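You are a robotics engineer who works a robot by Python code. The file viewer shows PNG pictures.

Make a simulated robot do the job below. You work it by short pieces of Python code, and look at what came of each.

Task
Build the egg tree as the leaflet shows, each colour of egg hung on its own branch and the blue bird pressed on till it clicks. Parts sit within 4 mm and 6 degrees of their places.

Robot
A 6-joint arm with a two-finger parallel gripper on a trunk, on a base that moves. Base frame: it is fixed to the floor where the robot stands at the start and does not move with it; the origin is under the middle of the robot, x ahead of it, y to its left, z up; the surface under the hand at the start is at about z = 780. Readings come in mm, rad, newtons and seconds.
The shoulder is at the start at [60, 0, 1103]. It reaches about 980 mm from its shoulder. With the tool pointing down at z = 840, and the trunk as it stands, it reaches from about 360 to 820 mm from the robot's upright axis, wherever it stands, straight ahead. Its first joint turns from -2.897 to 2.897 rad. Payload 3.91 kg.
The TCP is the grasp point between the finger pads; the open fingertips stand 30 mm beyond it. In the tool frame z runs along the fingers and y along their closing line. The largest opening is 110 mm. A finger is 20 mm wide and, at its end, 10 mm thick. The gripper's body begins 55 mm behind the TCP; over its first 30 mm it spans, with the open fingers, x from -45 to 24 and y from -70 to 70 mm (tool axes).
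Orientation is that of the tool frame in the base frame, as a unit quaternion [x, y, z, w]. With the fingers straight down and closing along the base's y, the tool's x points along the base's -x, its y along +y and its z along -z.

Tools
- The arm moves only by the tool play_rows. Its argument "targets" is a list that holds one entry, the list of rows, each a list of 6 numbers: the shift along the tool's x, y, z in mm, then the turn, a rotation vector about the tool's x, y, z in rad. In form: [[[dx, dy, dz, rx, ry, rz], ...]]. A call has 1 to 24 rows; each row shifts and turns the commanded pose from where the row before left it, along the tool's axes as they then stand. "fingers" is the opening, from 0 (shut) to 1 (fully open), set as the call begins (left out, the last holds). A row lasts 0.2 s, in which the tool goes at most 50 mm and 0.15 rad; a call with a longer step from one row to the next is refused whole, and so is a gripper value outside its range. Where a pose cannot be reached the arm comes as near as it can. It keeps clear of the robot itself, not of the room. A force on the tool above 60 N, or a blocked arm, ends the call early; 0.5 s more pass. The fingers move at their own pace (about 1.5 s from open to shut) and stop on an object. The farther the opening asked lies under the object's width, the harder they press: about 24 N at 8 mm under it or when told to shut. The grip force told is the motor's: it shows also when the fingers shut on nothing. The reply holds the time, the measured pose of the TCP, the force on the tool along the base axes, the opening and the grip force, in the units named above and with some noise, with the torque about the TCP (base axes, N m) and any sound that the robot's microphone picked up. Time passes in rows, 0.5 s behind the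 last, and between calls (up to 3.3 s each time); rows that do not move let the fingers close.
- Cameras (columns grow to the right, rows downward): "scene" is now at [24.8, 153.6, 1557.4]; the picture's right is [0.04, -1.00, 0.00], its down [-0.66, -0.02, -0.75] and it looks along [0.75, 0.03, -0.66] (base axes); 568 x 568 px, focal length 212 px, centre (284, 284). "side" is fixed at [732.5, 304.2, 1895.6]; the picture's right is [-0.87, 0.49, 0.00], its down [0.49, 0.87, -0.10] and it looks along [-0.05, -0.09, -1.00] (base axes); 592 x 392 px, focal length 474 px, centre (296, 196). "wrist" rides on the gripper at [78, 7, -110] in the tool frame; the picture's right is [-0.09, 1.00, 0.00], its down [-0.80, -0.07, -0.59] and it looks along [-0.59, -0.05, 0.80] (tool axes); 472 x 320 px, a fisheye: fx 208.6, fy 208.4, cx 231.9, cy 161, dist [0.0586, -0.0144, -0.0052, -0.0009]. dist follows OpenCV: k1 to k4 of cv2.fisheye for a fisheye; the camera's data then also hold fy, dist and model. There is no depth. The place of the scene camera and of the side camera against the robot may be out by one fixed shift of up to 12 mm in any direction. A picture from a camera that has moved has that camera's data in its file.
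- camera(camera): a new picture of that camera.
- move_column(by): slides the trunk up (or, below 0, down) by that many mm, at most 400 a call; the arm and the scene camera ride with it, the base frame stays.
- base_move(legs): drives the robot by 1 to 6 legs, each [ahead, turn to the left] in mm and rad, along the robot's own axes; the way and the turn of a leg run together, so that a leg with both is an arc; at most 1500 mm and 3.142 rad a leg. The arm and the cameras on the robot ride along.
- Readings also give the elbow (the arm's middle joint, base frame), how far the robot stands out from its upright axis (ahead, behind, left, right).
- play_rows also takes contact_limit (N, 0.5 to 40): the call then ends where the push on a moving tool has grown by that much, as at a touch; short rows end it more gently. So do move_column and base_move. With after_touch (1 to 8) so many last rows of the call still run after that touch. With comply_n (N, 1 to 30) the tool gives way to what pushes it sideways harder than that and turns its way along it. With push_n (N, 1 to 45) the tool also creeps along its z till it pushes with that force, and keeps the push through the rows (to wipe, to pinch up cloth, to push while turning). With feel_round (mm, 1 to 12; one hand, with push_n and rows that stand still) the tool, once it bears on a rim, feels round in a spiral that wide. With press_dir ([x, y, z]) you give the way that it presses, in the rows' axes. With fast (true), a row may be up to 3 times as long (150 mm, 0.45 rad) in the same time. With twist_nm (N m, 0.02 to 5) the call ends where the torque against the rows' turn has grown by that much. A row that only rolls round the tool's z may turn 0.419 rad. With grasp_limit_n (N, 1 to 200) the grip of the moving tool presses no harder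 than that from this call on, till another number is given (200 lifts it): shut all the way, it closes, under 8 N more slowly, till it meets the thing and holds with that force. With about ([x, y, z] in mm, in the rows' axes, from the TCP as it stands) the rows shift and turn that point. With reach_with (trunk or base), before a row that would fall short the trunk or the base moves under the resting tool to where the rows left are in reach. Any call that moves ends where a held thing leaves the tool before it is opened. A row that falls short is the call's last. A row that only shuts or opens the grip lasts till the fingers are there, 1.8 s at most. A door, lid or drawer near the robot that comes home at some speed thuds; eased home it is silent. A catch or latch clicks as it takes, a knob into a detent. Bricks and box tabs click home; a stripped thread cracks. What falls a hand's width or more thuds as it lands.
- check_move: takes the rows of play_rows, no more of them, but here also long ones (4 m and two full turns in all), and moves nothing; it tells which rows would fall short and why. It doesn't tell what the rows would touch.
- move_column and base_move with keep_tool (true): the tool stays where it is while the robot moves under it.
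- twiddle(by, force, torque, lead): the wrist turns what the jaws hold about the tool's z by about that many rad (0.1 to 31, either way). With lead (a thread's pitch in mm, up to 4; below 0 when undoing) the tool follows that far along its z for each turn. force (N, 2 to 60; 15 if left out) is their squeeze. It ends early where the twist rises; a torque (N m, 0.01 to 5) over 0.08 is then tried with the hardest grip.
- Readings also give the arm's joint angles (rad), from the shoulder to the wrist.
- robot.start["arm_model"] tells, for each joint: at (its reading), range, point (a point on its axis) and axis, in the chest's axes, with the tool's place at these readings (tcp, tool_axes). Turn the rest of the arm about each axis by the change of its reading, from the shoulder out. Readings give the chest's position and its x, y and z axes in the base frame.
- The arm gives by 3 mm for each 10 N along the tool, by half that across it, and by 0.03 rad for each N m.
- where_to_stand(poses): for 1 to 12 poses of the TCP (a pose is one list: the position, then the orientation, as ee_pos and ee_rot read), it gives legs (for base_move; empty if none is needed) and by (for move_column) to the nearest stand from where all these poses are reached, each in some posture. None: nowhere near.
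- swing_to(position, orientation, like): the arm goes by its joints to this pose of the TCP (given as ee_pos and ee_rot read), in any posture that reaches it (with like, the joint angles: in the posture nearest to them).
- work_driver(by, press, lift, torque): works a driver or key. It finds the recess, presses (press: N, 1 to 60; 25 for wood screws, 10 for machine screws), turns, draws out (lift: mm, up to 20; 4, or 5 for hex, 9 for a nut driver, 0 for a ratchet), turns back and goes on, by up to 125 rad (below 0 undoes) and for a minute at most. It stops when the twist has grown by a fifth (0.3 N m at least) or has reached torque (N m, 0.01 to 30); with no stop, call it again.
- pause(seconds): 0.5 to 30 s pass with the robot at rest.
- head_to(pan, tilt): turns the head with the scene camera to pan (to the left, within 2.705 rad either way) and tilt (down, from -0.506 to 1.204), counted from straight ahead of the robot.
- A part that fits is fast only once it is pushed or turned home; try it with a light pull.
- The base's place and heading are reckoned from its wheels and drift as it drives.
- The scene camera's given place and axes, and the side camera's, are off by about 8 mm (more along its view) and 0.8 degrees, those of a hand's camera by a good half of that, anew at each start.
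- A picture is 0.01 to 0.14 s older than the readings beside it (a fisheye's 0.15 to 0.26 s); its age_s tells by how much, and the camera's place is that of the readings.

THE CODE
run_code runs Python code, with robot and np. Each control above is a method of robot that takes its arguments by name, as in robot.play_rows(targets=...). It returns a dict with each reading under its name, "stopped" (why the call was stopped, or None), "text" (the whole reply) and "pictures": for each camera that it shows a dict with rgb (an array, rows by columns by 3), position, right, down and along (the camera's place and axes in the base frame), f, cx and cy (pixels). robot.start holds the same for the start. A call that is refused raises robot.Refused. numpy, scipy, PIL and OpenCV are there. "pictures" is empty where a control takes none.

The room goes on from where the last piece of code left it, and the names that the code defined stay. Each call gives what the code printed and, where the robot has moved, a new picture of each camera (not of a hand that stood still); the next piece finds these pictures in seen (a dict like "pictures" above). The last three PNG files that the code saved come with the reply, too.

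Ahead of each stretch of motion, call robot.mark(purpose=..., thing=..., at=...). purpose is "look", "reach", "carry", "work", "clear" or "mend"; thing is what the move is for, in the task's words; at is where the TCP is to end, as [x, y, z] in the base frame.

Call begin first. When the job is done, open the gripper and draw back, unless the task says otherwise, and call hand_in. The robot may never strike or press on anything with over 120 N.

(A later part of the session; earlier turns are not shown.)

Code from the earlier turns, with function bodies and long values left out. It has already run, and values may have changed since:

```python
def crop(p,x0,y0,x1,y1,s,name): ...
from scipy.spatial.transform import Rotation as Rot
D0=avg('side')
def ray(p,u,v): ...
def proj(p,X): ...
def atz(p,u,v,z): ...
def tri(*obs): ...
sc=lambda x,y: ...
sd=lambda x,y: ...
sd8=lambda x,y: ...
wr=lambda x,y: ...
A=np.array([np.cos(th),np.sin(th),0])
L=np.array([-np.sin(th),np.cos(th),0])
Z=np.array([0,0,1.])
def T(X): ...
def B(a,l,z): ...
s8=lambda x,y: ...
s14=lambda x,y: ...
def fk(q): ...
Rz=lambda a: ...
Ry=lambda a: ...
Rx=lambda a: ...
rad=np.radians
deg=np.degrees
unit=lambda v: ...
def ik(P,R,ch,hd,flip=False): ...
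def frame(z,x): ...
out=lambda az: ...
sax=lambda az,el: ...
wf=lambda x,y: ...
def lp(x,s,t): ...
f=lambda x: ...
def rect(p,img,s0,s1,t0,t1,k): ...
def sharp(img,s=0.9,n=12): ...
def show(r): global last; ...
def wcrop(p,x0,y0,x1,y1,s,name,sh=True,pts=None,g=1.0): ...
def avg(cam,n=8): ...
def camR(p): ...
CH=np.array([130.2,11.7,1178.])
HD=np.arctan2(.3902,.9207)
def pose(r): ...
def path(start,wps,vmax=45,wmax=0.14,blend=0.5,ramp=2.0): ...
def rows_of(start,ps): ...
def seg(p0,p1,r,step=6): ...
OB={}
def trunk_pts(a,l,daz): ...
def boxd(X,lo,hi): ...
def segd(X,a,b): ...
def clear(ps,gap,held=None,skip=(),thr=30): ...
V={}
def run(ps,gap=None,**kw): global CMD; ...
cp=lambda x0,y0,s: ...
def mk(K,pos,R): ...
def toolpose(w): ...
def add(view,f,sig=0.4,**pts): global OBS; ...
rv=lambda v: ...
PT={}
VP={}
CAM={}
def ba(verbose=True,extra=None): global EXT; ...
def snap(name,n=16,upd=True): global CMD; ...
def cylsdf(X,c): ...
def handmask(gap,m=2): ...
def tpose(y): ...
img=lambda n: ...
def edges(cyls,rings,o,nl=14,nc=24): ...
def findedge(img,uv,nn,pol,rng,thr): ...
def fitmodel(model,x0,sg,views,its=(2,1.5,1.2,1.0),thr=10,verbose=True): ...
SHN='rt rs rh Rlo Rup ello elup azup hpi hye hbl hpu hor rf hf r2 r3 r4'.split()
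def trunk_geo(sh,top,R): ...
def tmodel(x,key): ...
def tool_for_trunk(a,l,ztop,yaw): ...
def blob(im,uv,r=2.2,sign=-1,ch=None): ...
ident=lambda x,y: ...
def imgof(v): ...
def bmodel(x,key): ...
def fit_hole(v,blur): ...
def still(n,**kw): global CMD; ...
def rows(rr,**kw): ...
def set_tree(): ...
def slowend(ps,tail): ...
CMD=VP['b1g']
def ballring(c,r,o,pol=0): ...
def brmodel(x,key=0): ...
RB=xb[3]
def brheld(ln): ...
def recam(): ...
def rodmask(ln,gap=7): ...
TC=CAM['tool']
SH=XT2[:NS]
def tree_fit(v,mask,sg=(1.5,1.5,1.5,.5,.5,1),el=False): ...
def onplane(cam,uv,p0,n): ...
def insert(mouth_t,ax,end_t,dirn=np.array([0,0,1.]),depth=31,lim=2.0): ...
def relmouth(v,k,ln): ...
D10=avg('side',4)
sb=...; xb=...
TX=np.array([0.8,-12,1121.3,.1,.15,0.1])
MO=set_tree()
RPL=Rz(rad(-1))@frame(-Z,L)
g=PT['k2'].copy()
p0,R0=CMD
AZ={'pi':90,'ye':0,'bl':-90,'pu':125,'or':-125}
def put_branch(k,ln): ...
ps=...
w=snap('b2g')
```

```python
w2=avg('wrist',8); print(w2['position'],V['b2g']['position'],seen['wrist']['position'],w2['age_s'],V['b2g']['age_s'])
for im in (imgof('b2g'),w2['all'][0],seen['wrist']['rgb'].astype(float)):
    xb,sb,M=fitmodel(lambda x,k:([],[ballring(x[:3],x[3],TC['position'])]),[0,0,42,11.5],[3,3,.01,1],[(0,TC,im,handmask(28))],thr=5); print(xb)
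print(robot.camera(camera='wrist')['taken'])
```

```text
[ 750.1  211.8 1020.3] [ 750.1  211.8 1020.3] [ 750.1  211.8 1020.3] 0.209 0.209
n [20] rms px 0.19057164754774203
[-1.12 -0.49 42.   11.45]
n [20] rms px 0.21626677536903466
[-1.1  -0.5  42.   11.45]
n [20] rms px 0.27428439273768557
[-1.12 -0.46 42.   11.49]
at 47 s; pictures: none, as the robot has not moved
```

```python
g=B(108.0,-354,913)
r=run([(g,RPL)],20)
r=run([CMD],0); w=snap('b2c',upd=True)
xb,sb,M=fitmodel(brmodel,[0,0,43,0,0,50,4,RB],[.5,1,5,.5,2,.01,.5,.01],[(0,TC,imgof('b2c'),handmask(7,1))],thr=6); print(xb,sb)
OB.pop('b2',None)
m,ax=MO['bl']; RI=frame(-ax,A); pre=m+ax*(129+24); print(T(m),T(pre))
p0,R0=CMD
ps=path(CMD,[(p0+Z*95,R0),(B(75,-235,1045),frame(-sax(-90,55),out(150))),(pre+ax*22+A*12,RI),(pre,RI)],vmax=40,ramp=2); clear(ps,7,brheld(129),thr=60)
print([ (R0.T@(q[0]+q[1][:,2]*129-p0)).round(1) for q in ps[:4]])
```

```text
t 47.4 stop None T [ 107.95 -354.25  913.2 ] F [0.4, 0.1, 0.1] M [0.02, -0.04, 0.02] gap 19.7 0.1 q [0.23, 0.922, 0.0, 1.566, -0.003, 0.653, 1.375]
    {"joints allow a turn about the tool's z of": [1.571, -4.363]}
   err vs cmd (tool) [-0.25 -0.04 -0.2 ] [-2.78 -0.52  1.83]
t 48.2 stop None T [ 108.08 -354.19  912.9 ] F [0.3, -0.8, 0.5] M [0.02, -0.01, -0.01] gap 6.9 23.9 q [0.229, 0.923, 0.0, 1.564, -0.003, 0.654, 1.375]
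    {'mean force': [-0.05, -0.17, -0.07], "joints allow a turn about the tool's z of": [1.571, -4.363]}
   err vs cmd (tool) [-0.19  0.09  0.1 ] [-2.78 -0.52  1.83]
   fused [ 108.46 -353.82  913.01] vs cmd [ 0.18  0.46 -0.01] [-1.35 -1.82  0.18]
n [37] rms px 0.1297935820092005
[-0.13 -0.24 41.12 -0.02  0.17 50.    3.7  11.54] [0.5  0.16 1.28 0.5  0.22 0.01 0.06 0.01]
[  0.38 -48.34 937.83] [   0.82 -177.09 1020.48]
rows 19 near: {('table', 'held'): (15, 0), ('b3', 'finger'): (40, 0), ('b3', 'held'): (34, 1), ('rack', 'held'): (-1, 0), ('leaflet', 'body'): (30, 18), ('trunk', 'held'): (18, 18), ('leaflet', 'wrist'): (51, 18)}
  joint margin [2.58 1.15 0.61 1.78 0.83 0.93] max step [0.01 0.06 0.06 0.08 0.06 0.07] min q5 0.66
[array([ -0. ,   0. , 119.6]), array([-0.1,  0. , 92.4]), array([ 1.2, -0.5, 56.7]), array([10.9, -4.5, 35. ])]
at 48 s; pictures: scene, wrist, side
```

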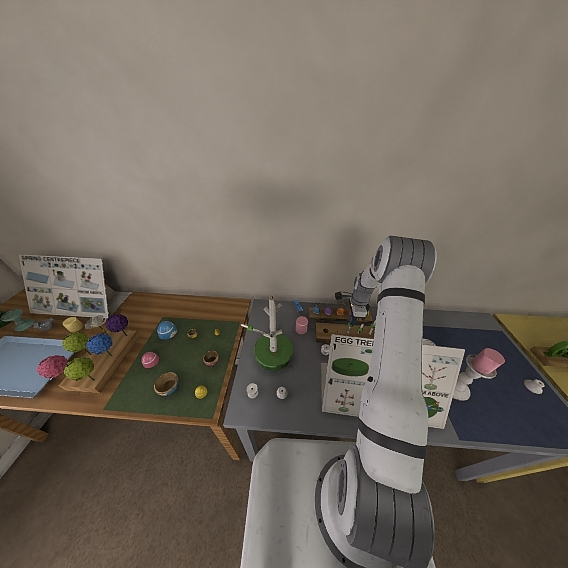

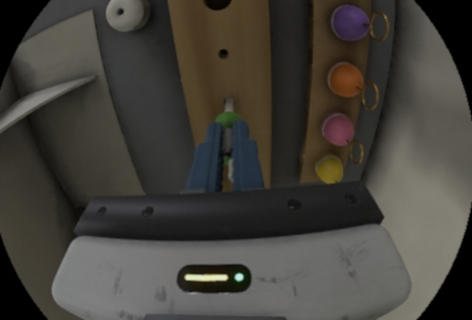

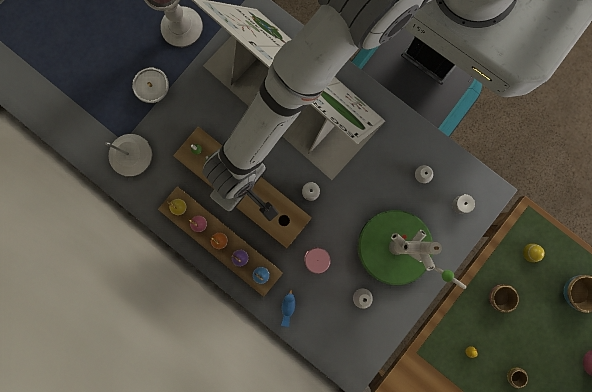

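```python
robot.mark(purpose='carry',thing='long branch',at=list(m+ax*105))
r=run(ps+[ps[-1]]*2); w=snap('q1'); S8=avg('scene',4); D8=avg('side',4)
x,M=tree_fit('q1',rodmask(129),el=True)
p,R=VP['q1']; m,ax=trunk_geo(SH,*tpose(x))[2]['bl']; print('mouth in tool',R.T@(m-p),deg(R.T@ax))
xb,sb,_=fitmodel(brmodel,[0,0,43,0,0,80,4,RB],[.5,1,5,.5,2,.01,.5,.01],[(0,TC,imgof('q1'),handmask(7,1))],thr=6); print(xb,sb)
wcrop(w,0,0,472,240,3,'a.png',g=1.2,pts=proj(CAM['q1'],edges(*trunk_geo(SH,*tpose(x))[:2],CAM['q1']['position'])[0][M[0][0]])); wcrop(w,190,55,270,135,12,'b.png',g=1.2,pts=proj(CAM['q1'],m)); wcrop(D8,270,130,470,300,6,'c.png')
```

```text
t 52.5 stop None T [   1.51 -177.32 1021.1 ] F [0.2, -0.4, -0.1] M [0.02, -0.01, 0.0] gap 6.9 23.6 q [0.269, 0.737, 0.0, 1.953, 1.086, 1.166, 2.053]
    {'mean force': [0.25, 0.27, 0.23], "joints allow a turn about the tool's z of": [0.873, -5.061]}
   err vs cmd (tool) [ 0.69 -0.39 -0.53] [-1.39  5.24  3.45]
   fused [   1.19 -177.66 1020.82] vs cmd [ 0.37  0.02 -0.66] [-1.38  2.32  3.46]
n [196] rms px 0.3825671961950802
[  -3.5    -8.12 1121.27   -0.32   -0.19    0.43   -0.68] [0.18 0.56 0.09 0.11 0.04 0.15 0.42]
mouth in tool [ -3.73  -1.8  155.67] [  0.22  -0.34 -57.29]
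n [35] rms px 0.18023324265288765
[-0.11  0.5  39.89 -0.03 -0.6  80.    4.06 11.54] [0.5  0.16 1.28 0.5  0.16 0.01 0.06 0.01]
at 53 s; pictures: scene, wrist, side, a.png, b.png, c.png
```

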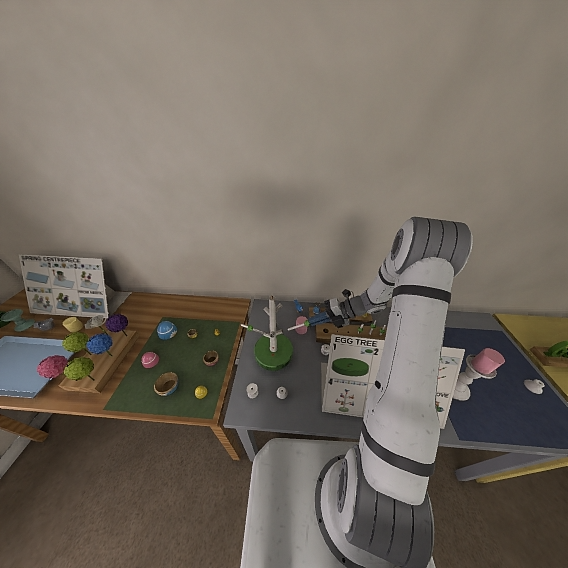

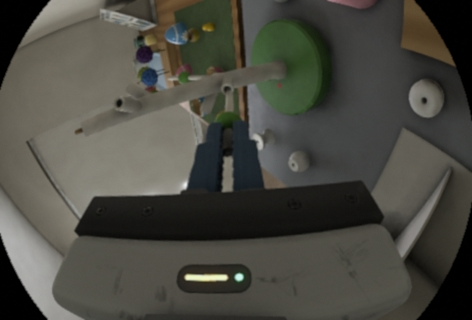

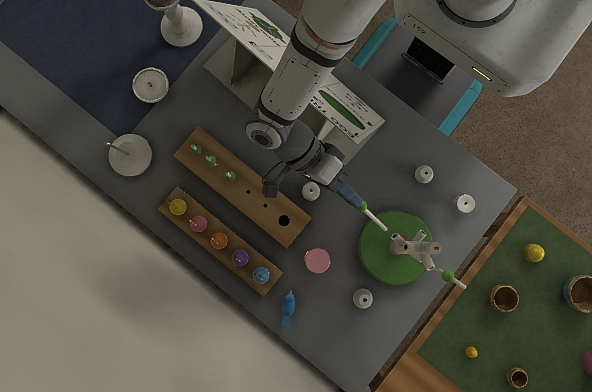

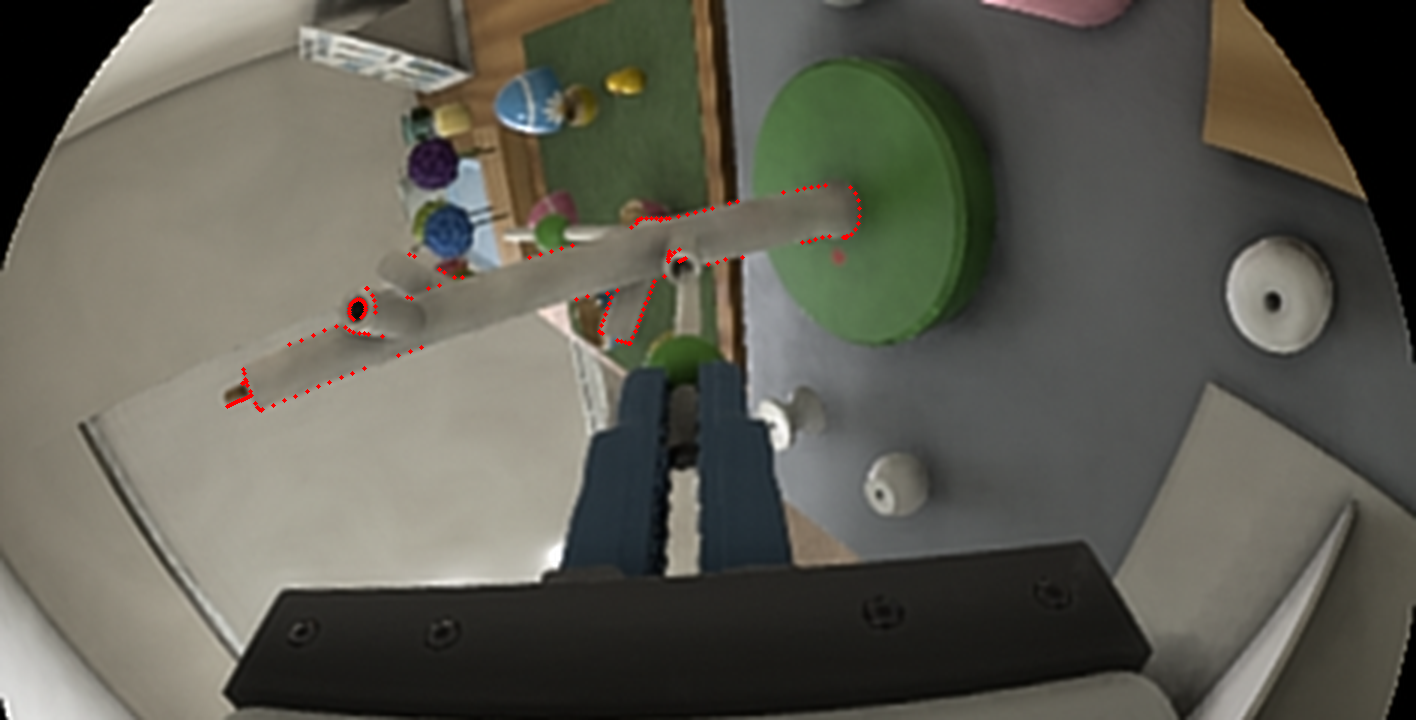

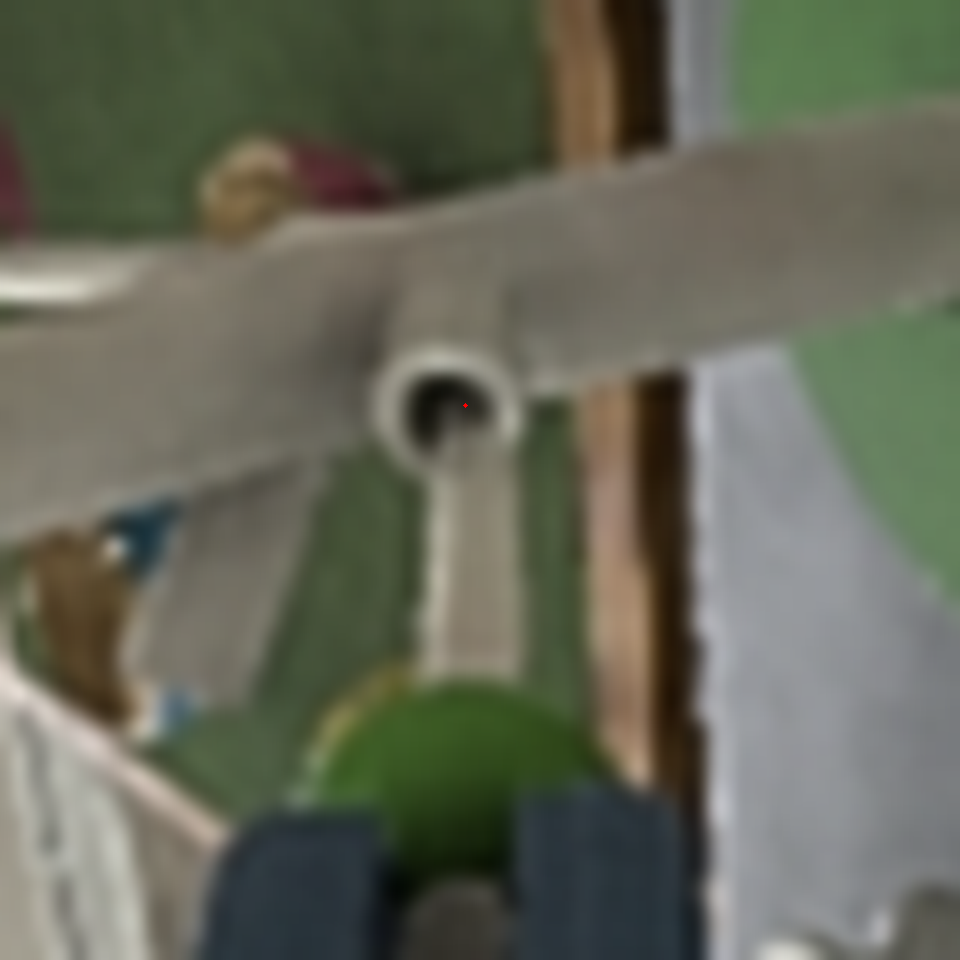

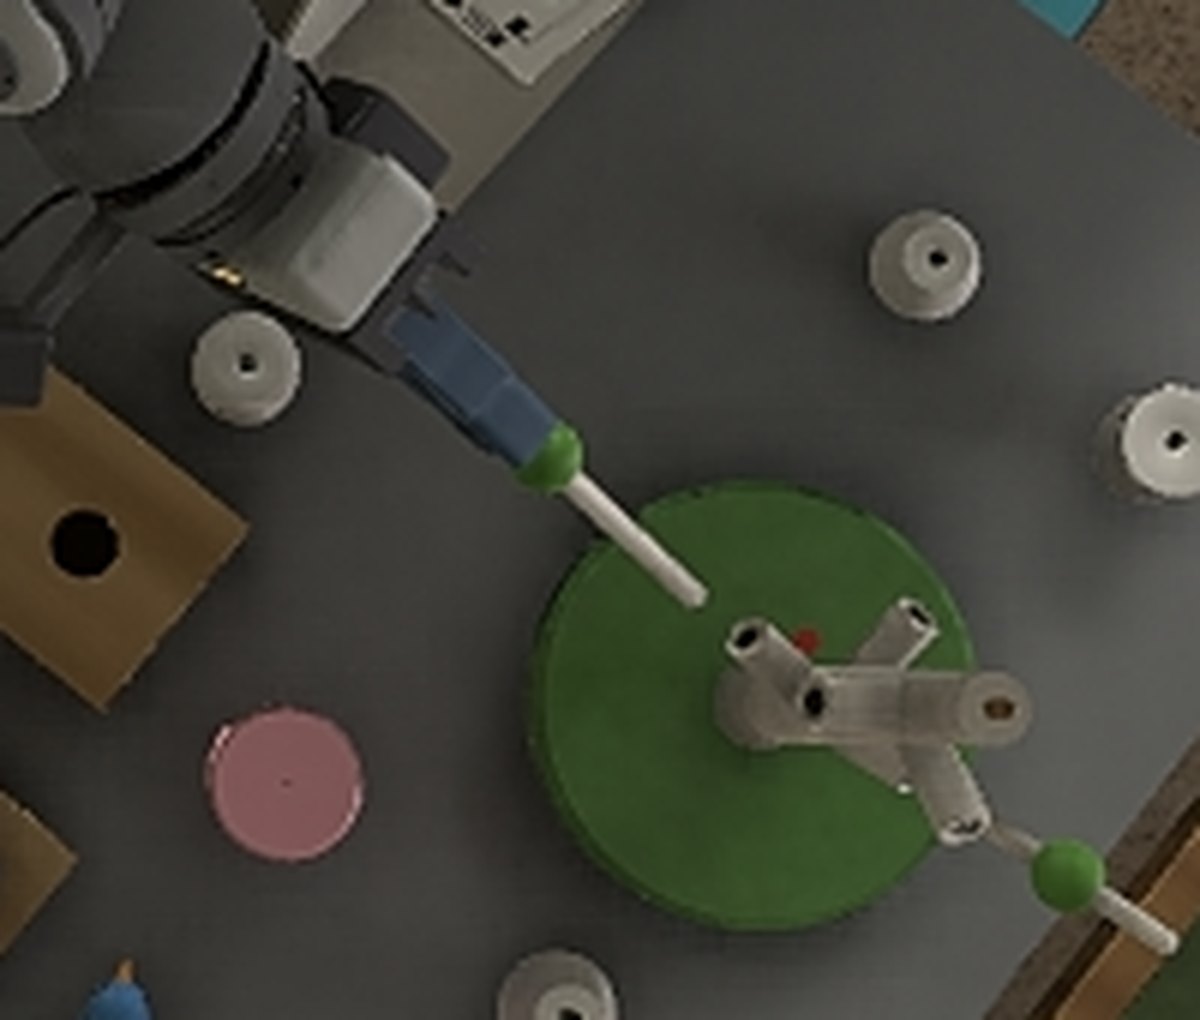

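```python
SH[SHN.index('hbl')]=180.7
def joint_fit(v,D,k,ln=86,side=True):
    p,R=VP[v]; TC=CAM['tool']; SC=CAM['side']
    def geo(x):
        pt=p+R@x[6:9]; Rt=R@rv(x[9:12]/1000); top,Rr=tpose(x[:6]); c=x[12:15]; d=unit([np.tan(rad(x[15])),np.tan(rad(x[16])),1])
        return pt,Rt,top,Rr,c,d
    def mdl(x,key):
        pt,Rt,top,Rr,c,d=geo(x)
        if key==0: top=Rt.T@(top-pt); Rr=Rt.T@Rr; o=TC['position']
        else: c=pt+Rt@c; d=Rt@d; o=SC['position']
        cy,ri,mo=trunk_geo(SH,top,Rr)
        cy+=[(c+d*(36 if key==0 else 14),c+d*(x[17]-2),3.95)]*2+[(c+d*(x[17]-3),c+d*x[17],3.3,9),(c-d*9,c+d*9,9,9)]
        ri+=[ballring(c,11.4,o)]*2+[(c+d*(x[17]-1),d,3.6,1 if key else 9)]+[(mo[k][0],mo[k][1],SH[1],1),(mo[k][0],mo[k][1],SH[2],-1)]*2
        return cy,ri
    x0=list(TX)+[0]*6+[0,0,43,0,0,ln]; sg=[2,2,1,.5,.5,1]+[3,3,3,10,10,10]+[1,.5,2,1,.7,2]
    # start the tool offset from a wrist-only fit
    xw,_=tree_fit(v,rodmask(ln+43)); dm=trunk_geo(SH,*tpose(TX))[2][k][0]-trunk_geo(SH,*tpose(xw))[2][k][0]; x0[6:9]=R.T@dm
    x,sd_,M=fitmodel(mdl,x0,sg,[(0,TC,img(v),handmask(7,1))]+([(1,SC,D['all'][0],None)] if side else []),its=(2,1.5,1),thr=7)
    pt,Rt,top,Rr,c,d=geo(x); m,ax=trunk_geo(SH,top,Rr)[2][k]; mt=Rt.T@(m-pt); e=c+d*x[17]
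    print('tree',x[:6],'tool',x[6:12],'rod',x[12:],sd_[12:]); print('mouth',mt,'axis',deg(-Rt.T@ax)[:2],'end',e)
    wcrop(V[v],190,55,270,135,12,'a.png',g=1.2,pts=proj(TC,edges(*mdl(x,0),TC['position'])[0][M[0][0]]))
    if side:
        u,v_=proj(SC,m+ax*40).astype(int); wcrop(D,u-40,v_-40,u+40,v_+40,12,'b.png',pts=proj(SC,edges(*mdl(x,1),SC['position'])[0][M[1][0]]))
    return mt,R@Rt.T@ax,e,d
mt,axw,et,dt=joint_fit('q1',D8,'bl')
```

```text
n [230] rms px 0.3529594920449341
[  -3.3    -9.25 1121.38   -0.13   -0.16    0.12   -0.  ] [0.14 0.39 0.07 0.09 0.04 0.13 0.01]
n [401, 599] rms px 0.3154897664627955
tree [   1.35  -13.06 1123.62    0.08    0.04    0.54] tool [ 4.51  0.48 -3.74  3.51 -2.63  3.56] rod [-2.48 -0.06 45.51  0.27 -0.31 84.39] [0.18 0.17 0.44 0.13 0.17 0.49]
mouth [ -3.68  -3.79 153.75] axis [-0.3   0.14] end [ -2.09  -0.52 129.9 ]
at 53 s; pictures: a.png, b.png
```

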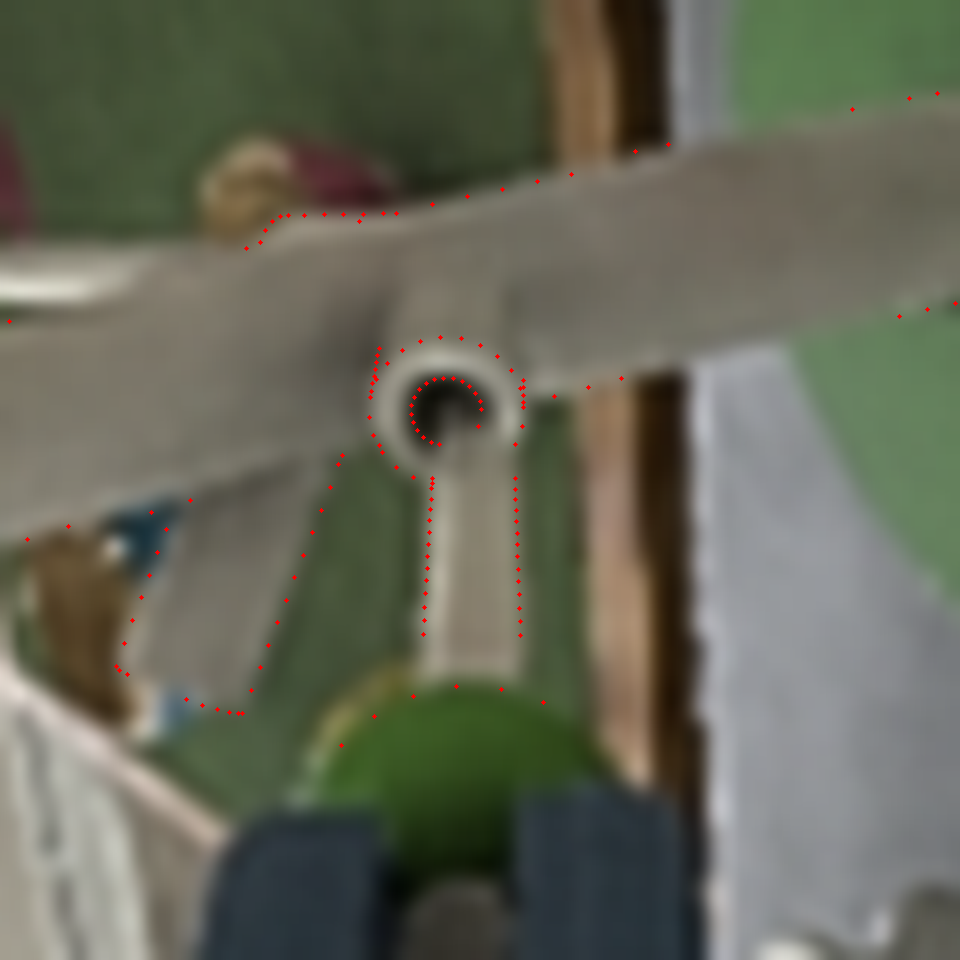

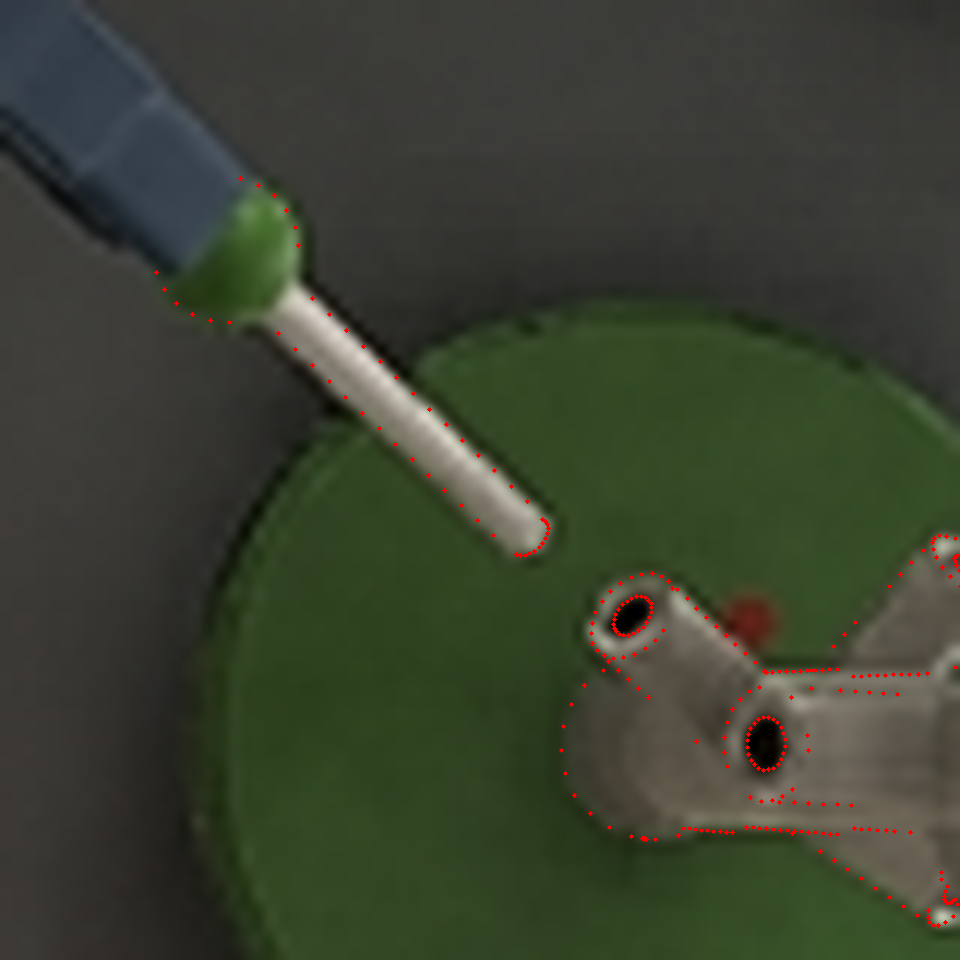

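```python
et[0]=-1.7
mW,R2=insert(mt,-CMD[1][:,2],et,depth=29)
w=snap('q2'); D9=avg('side',4); relmouth('q2','bl',129)
wcrop(w,170,40,290,140,10,'b.png',g=1.2); wcrop(D9,345,190,450,280,10,'c.png')
```

```text
t 56.9 stop stopped in row 19: the force on the tool changed by as much as was asked; the commanded pose now lies on the row's line, as far along as the tool got T [  -0.04 -134.02  997.8 ] F [0.4, -0.7, 1.1] M [0.07, 0.05, -0.02] gap 6.9 24.2 q [0.182, 0.773, 0.0, 1.981, 1.185, 1.108, 2.004]
    {"joints allow a turn about the tool's z of": [0.873, -4.887], 'stopped in row 19': "the force on the tool changed by as much as was asked; the commanded pose now lies on the row's line, as far along as the tool got"}
end vs mouth (tool) [ 0.81 -1.35 25.29]
   fused [  -0.29 -133.24  998.48] vs cmd [-1.48 -5.26 49.44] [ 2.06 -1.51 -0.85]
n [214] rms px 0.3397382806187177
[  -2.49   -3.68 1122.28   -1.08   -0.18   -0.29   -0.  ] [0.11 0.28 0.06 0.08 0.03 0.13 0.01]
mouth in tool [ -1.61  -1.   105.65] [-0.46 -1.22]
at 57 s; pictures: scene, wrist, side, b.png, c.png
```

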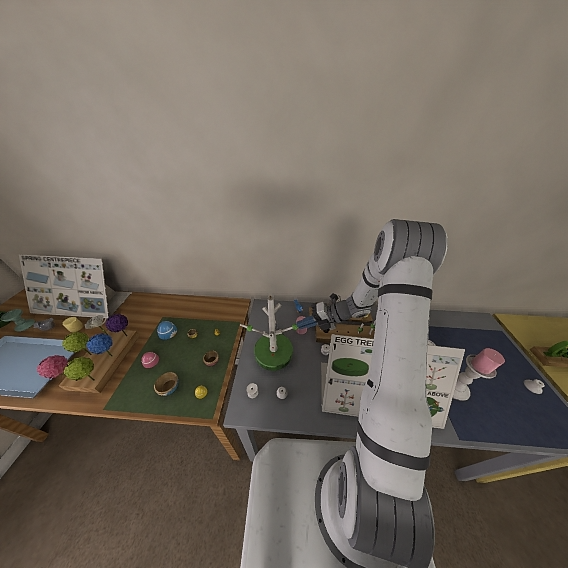

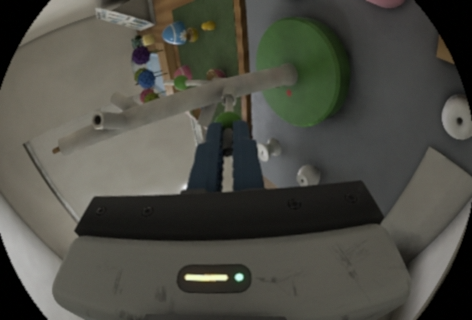

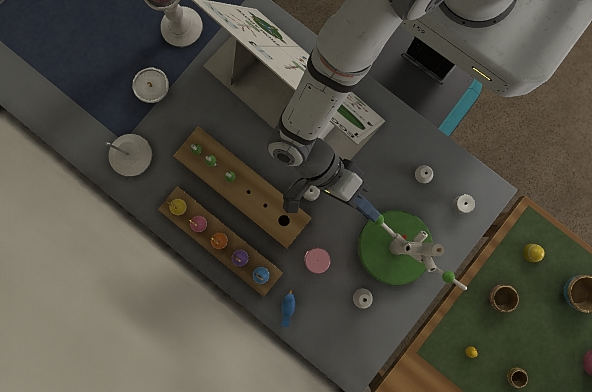

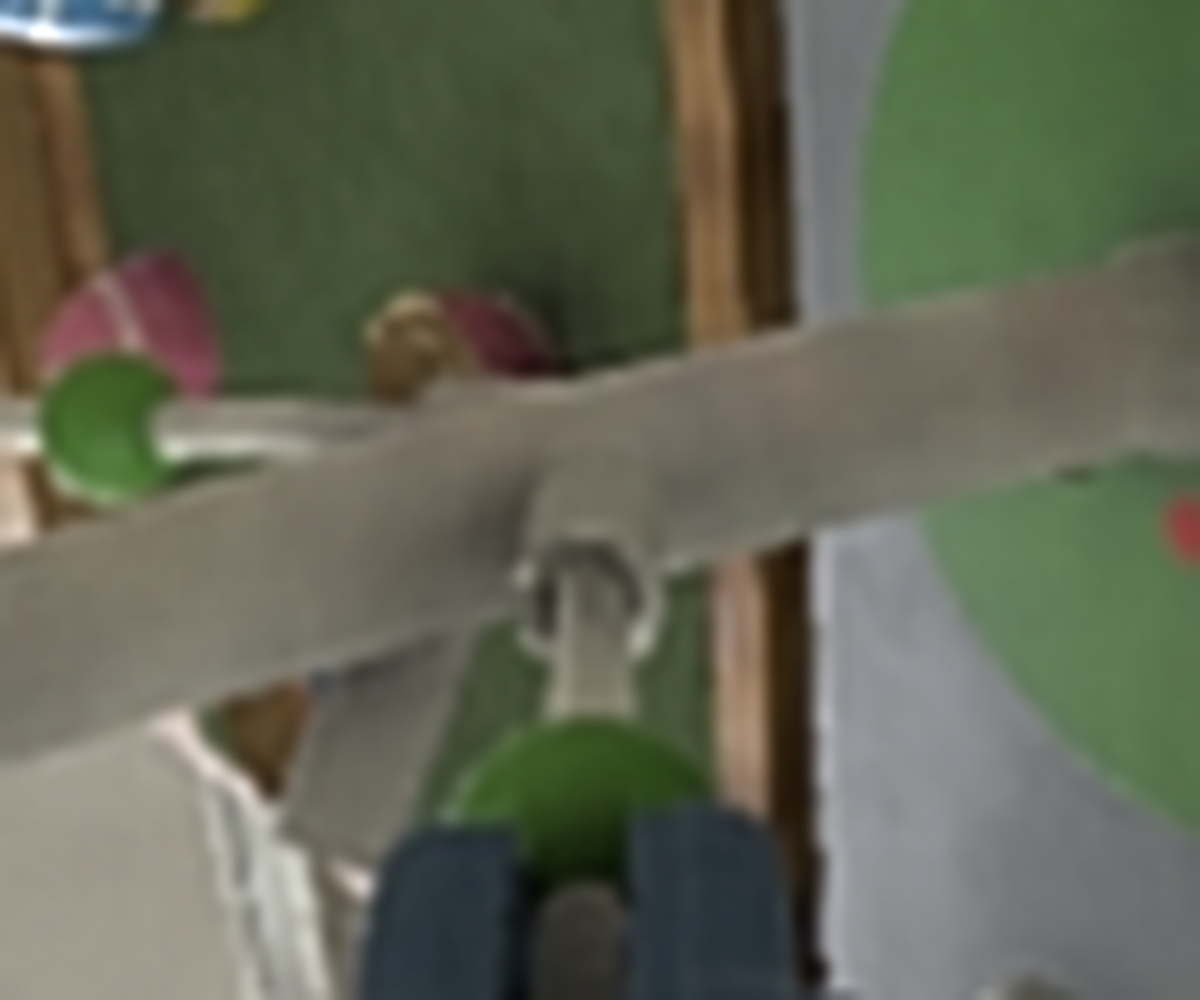

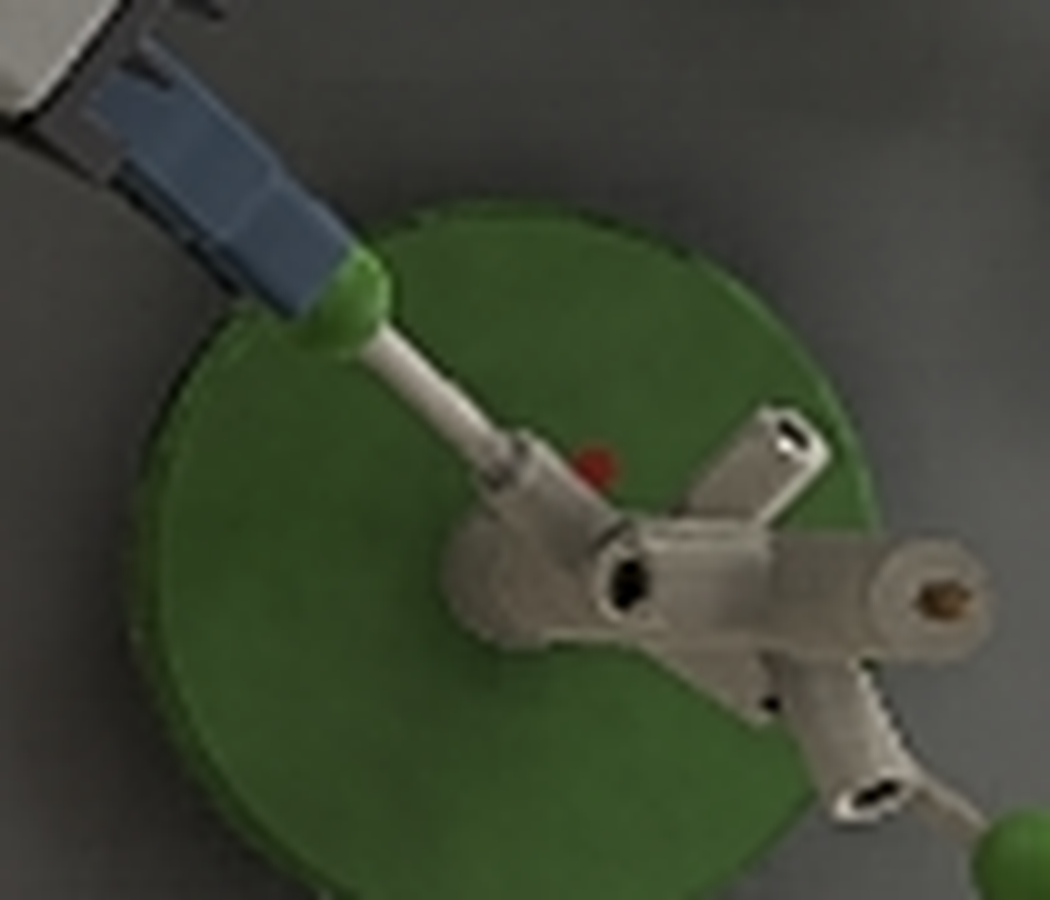

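```python
p0,R0=CMD
robot.mark(purpose='clear',thing='long branch',at=list(p0-R0[:,2]*55))
r=still(1,fingers=28/110); w=snap('q3'); relmouth('q3','bl',129); put_branch('bl',62)
be=rad(20); dB=np.array([np.sin(be),0,np.cos(be)]); cB=np.array([9,0,44.])
RP4=RPL@Ry(-be); k4=PT['k4'].copy(); k4[2]=868.5; g4=k4-RP4@cB
RI=frame(-MO['ye'][1],L)@Ry(-be); m,ax=MO['ye']; eB=cB+85*dB
for s in(45,24,-24): print(ik(m+ax*s-RI@eB,RI,CH,HD),T(m+ax*s-RI@eB))
print(ik(g4,RP4,CH,HD),T(g4),RP4@dB)
p0,R0=CMD
ps=path(CMD,[(p0+R0@[4,4,-62],R0),(B(90,-290,1040),frame(-sax(-90,65),out(140))),(g4+Z*70,RP4),(g4,RP4)],vmax=45,ramp=2.5); clear(ps,28,thr=50)
print([ (R0.T@(q[0]-p0)).round(1) for q in ps[:4]])
```

```text
t 57.7 stop None T [   0.09 -133.96  997.5 ] F [-0.2, 0.6, -0.1] M [0.0, -0.01, 0.04] gap 28.1 0.1 q [0.182, 0.773, 0.0, 1.981, 1.185, 1.108, 2.005]
    {'mean force': [0.33, -0.5, 0.04], "joints allow a turn about the tool's z of": [0.873, -4.887]}
   fused [  -0.13 -133.17  998.24] vs cmd [0.17 0.16 0.19] [-0.   -0.13  0.37]
n [200] rms px 0.3868838298327495
[  -2.6    -9.15 1121.9    -0.01   -0.2    -0.39   -0.  ] [0.11 0.25 0.06 0.07 0.03 0.13 0.01]
mouth in tool [ -1.85   0.89 104.32] [-0.56 -0.14]
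(array([-1.14,  0.47,  2.49, -1.48,  1.04, -2.  ]), np.float64(317.67926756708084)) [-182.66   -5.61 1055.71]
(array([-1.09,  0.51,  2.47, -1.54,  1.03, -1.97]), np.float64(326.1151532628283)) [-165.03   -5.56 1044.29]
(array([-0.98,  0.61,  2.4 , -1.66,  1.02, -1.94]), np.float64(349.3948381833863)) [-124.76   -5.45 1018.18]
(array([ 0.27,  0.96,  1.54, -0.58,  0.65,  1.81]), np.float64(606.2397090079228)) [ 107.5  -446.7   912.92] [-0.  0. -1.]
rows 21 near: {('leaflet', 'body'): (28, 0), ('leaflet', 'wrist'): (39, 0), ('Bbl', 'finger'): (1, 0), ('b4', 'finger'): (9, 20), ('b3', 'finger'): (43, 20), ('b5', 'finger'): (38, 20)}
  joint margin [2.57 1.1  0.59 1.69 0.85 0.95] max step [0.04 0.05 0.06 0.12 0.06 0.04] min q5 0.65
[array([ 0.5,  0.5, -8.4]), array([  2.7,   2.4, -31. ]), array([  9.5,   6.6, -59. ]), array([ 20.5,  12.7, -79.7])]
at 58 s; pictures: scene, wrist, side
```

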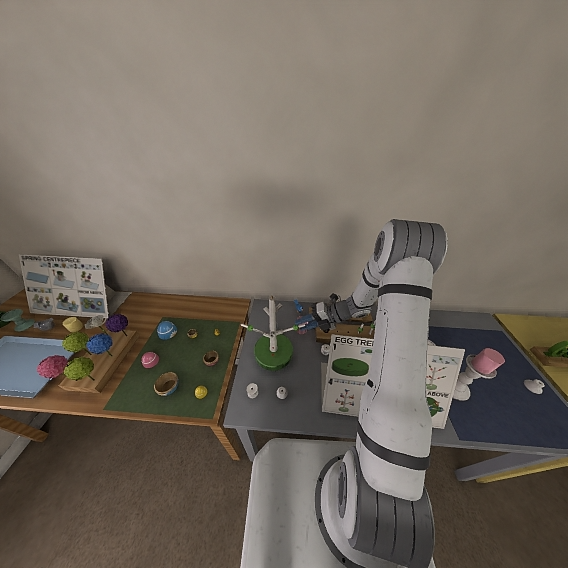

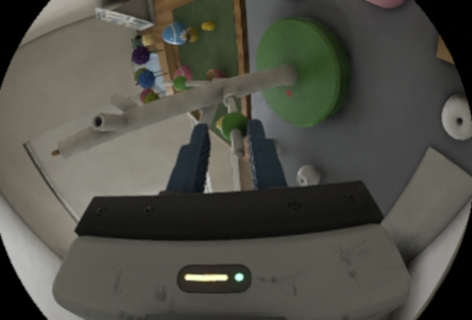

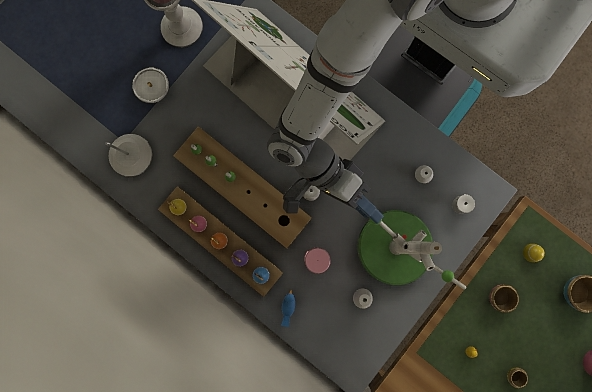

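```python
be=rad(-20); dB=np.array([np.sin(be),0,np.cos(be)]); cB=np.array([-9,0,45.]); eB=cB+84.5*dB
RP4=frame(-Z,out(55))@Ry(-be); g4=k4-RP4@cB
m,ax=MO['ye']; RI=frame(-ax,-L)@Ry(-be)
for s in(45,24,-24): print(ik(m+ax*s-RI@eB,RI,CH,HD),T(m+ax*s-RI@eB))
print(ik(g4,RP4,CH,HD),T(g4),RP4@dB)
def mix(Ra,Rb,s): return Ra@rv(Rot.from_matrix(Ra.T@Rb).as_rotvec()*s)
psA=path(CMD,[(p0+R0@[4,7,-62],R0),(B(90,-300,1045),mix(R0,RP4,.4)),(g4+Z*65,RP4),(g4,RP4)],vmax=45,wmax=.148,ramp=2); clear(psA,28,thr=50)
heldB=np.vstack([seg(cB,eB-4*dB,4,4),[[*cB,12]]]); pre=m+ax*24-RI@eB
psB=path((g4,RP4),[(g4+Z*75,RP4),(B(70,-230,1130),mix(RP4,RI,.3)),(B(-90,-125,1120),mix(RP4,RI,.6)),(pre+ax*18-L*10,RI),(pre,RI)],vmax=48,wmax=.148,ramp=2); clear(psB,7,heldB,skip=('b4',),thr=60)
print(np.array([ik(*q,CH,HD)[0] for q in psB[::3]]))
print(robot.check_move(targets=[rows_of(CMD,psA[3::4]+psB[1::2]+[psB[-1]])])['text'])
```

```text
(array([-1.14,  0.47,  2.49, -1.48,  1.04,  1.15]), np.float64(317.82674191952674)) [-183.03   -5.27 1055.95]
(array([-1.09,  0.51,  2.47, -1.54,  1.03,  1.17]), np.float64(326.2305119616948)) [-165.4    -5.22 1044.53]
(array([-0.98,  0.61,  2.4 , -1.66,  1.02,  1.2 ]), np.float64(349.4421213945891)) [-125.13   -5.11 1018.42]
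(array([0.45, 1.14, 1.12, 0.19, 1.2 , 0.43]), np.float64(693.5028422159334)) [ 111.37 -458.97  913.86] [ 0. -0. -1.]
rows 20 near: {('leaflet', 'body'): (28, 0), ('leaflet', 'wrist'): (40, 0), ('Bbl', 'finger'): (2, 0), ('b4', 'finger'): (10, 19), ('b3', 'finger'): (29, 19), ('b5', 'finger'): (32, 19)}
  joint margin [2.41 0.92 0.59 1.7  0.47 0.96] max step [0.05 0.05 0.11 0.09 0.06 0.14] min q5 1.12
rows 23 near: {('table', 'held'): (18, 0), ('b3', 'finger'): (38, 0), ('b3', 'held'): (16, 3), ('b5', 'finger'): (39, 0), ('b5', 'held'): (34, 0), ('rack', 'held'): (-3, 0), ('Bbl', 'held'): (37, 15), ('trunk', 'held'): (18, 22)}
  joint margin [1.77 0.94 0.07 1.33 0.76 1.84] max step [0.1  0.1  0.12 0.11 0.06 0.07] min q5 0.89
[[ 0.45  1.12  1.12  0.18  1.21  0.43]
 [ 0.35  0.88  1.31  0.1   1.21  0.43]
 [ 0.1   0.64  1.55 -0.1   1.11  0.45]
 [-0.15  0.44  1.8  -0.35  1.02  0.51]
 [-0.41  0.28  2.14 -0.68  0.9   0.69]
 [-0.69  0.26  2.33 -1.01  0.89  0.9 ]
 [-0.93  0.35  2.45 -1.31  0.95  1.08]
 [-1.09  0.49  2.49 -1.52  1.03  1.17]]
every row is in reach
at 58 s; pictures: scene, wrist, side
```

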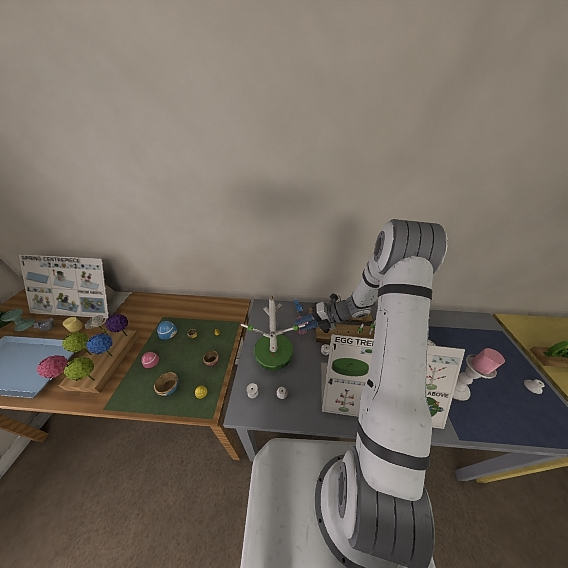

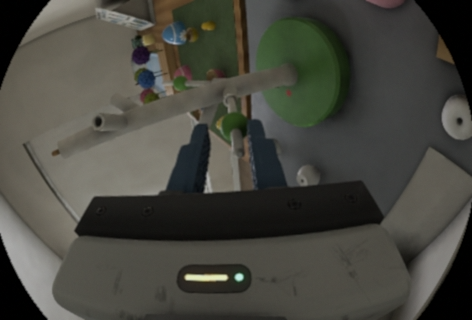

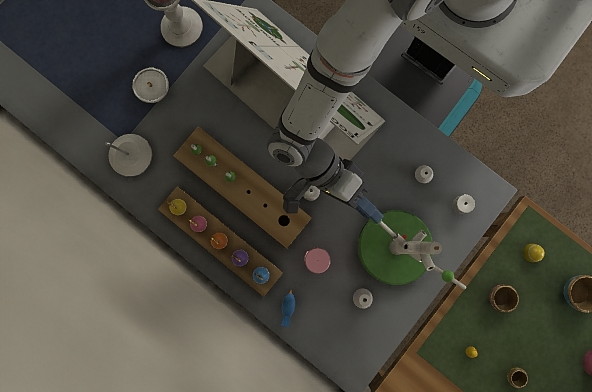

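```python
robot.mark(purpose='reach',thing='long branch',at=list(g4))
r=run(psA+[psA[-1]]*2); w=snap('b4g'); D11=avg('side',4)
p,R=VP['b4g']; c0=R.T@(k4-p); print(c0)
xb,sb,M=fitmodel(lambda x,k:([],[ballring(x[:3],x[3],TC['position'])]),list(c0)+[11.5],[2,2,2,.1],[(0,TC,imgof('b4g'),handmask(28))],its=(4,2,1),thr=5); print(xb)
wcrop(w,0,0,472,240,3,'a.png',g=1.2,pts=[proj(CAM['b4g'],X) for X in PT.values()]); wcrop(w,170,80,290,200,9,'b.png',g=1.2,pts=M[0][1])
```

```text
t 62.2 stop None T [ 110.22 -461.45  913.2 ] F [-0.5, 0.3, 0.3] M [0.0, -0.01, 0.04] gap 28.1 0.1 q [0.45, 1.14, 0.0, 1.114, 0.183, 1.199, 0.429]
    {'mean force': [0.44, 0.28, -0.46], "joints allow a turn about the tool's z of": [2.443, -3.316]}
   err vs cmd (tool) [-1.52 -2.37  0.15] [-0.78 -3.09 -0.39]
   fused [ 110.57 -460.63  913.49] vs cmd [-0.98 -1.6   0.05] [ 0.53 -2.3  -0.54]
[-7.92  1.62 44.97]
n [23] rms px 0.36120695987639456
[-8.46 -0.93 46.35 11.44]
at 62 s; pictures: scene, wrist, side, a.png, b.png
```

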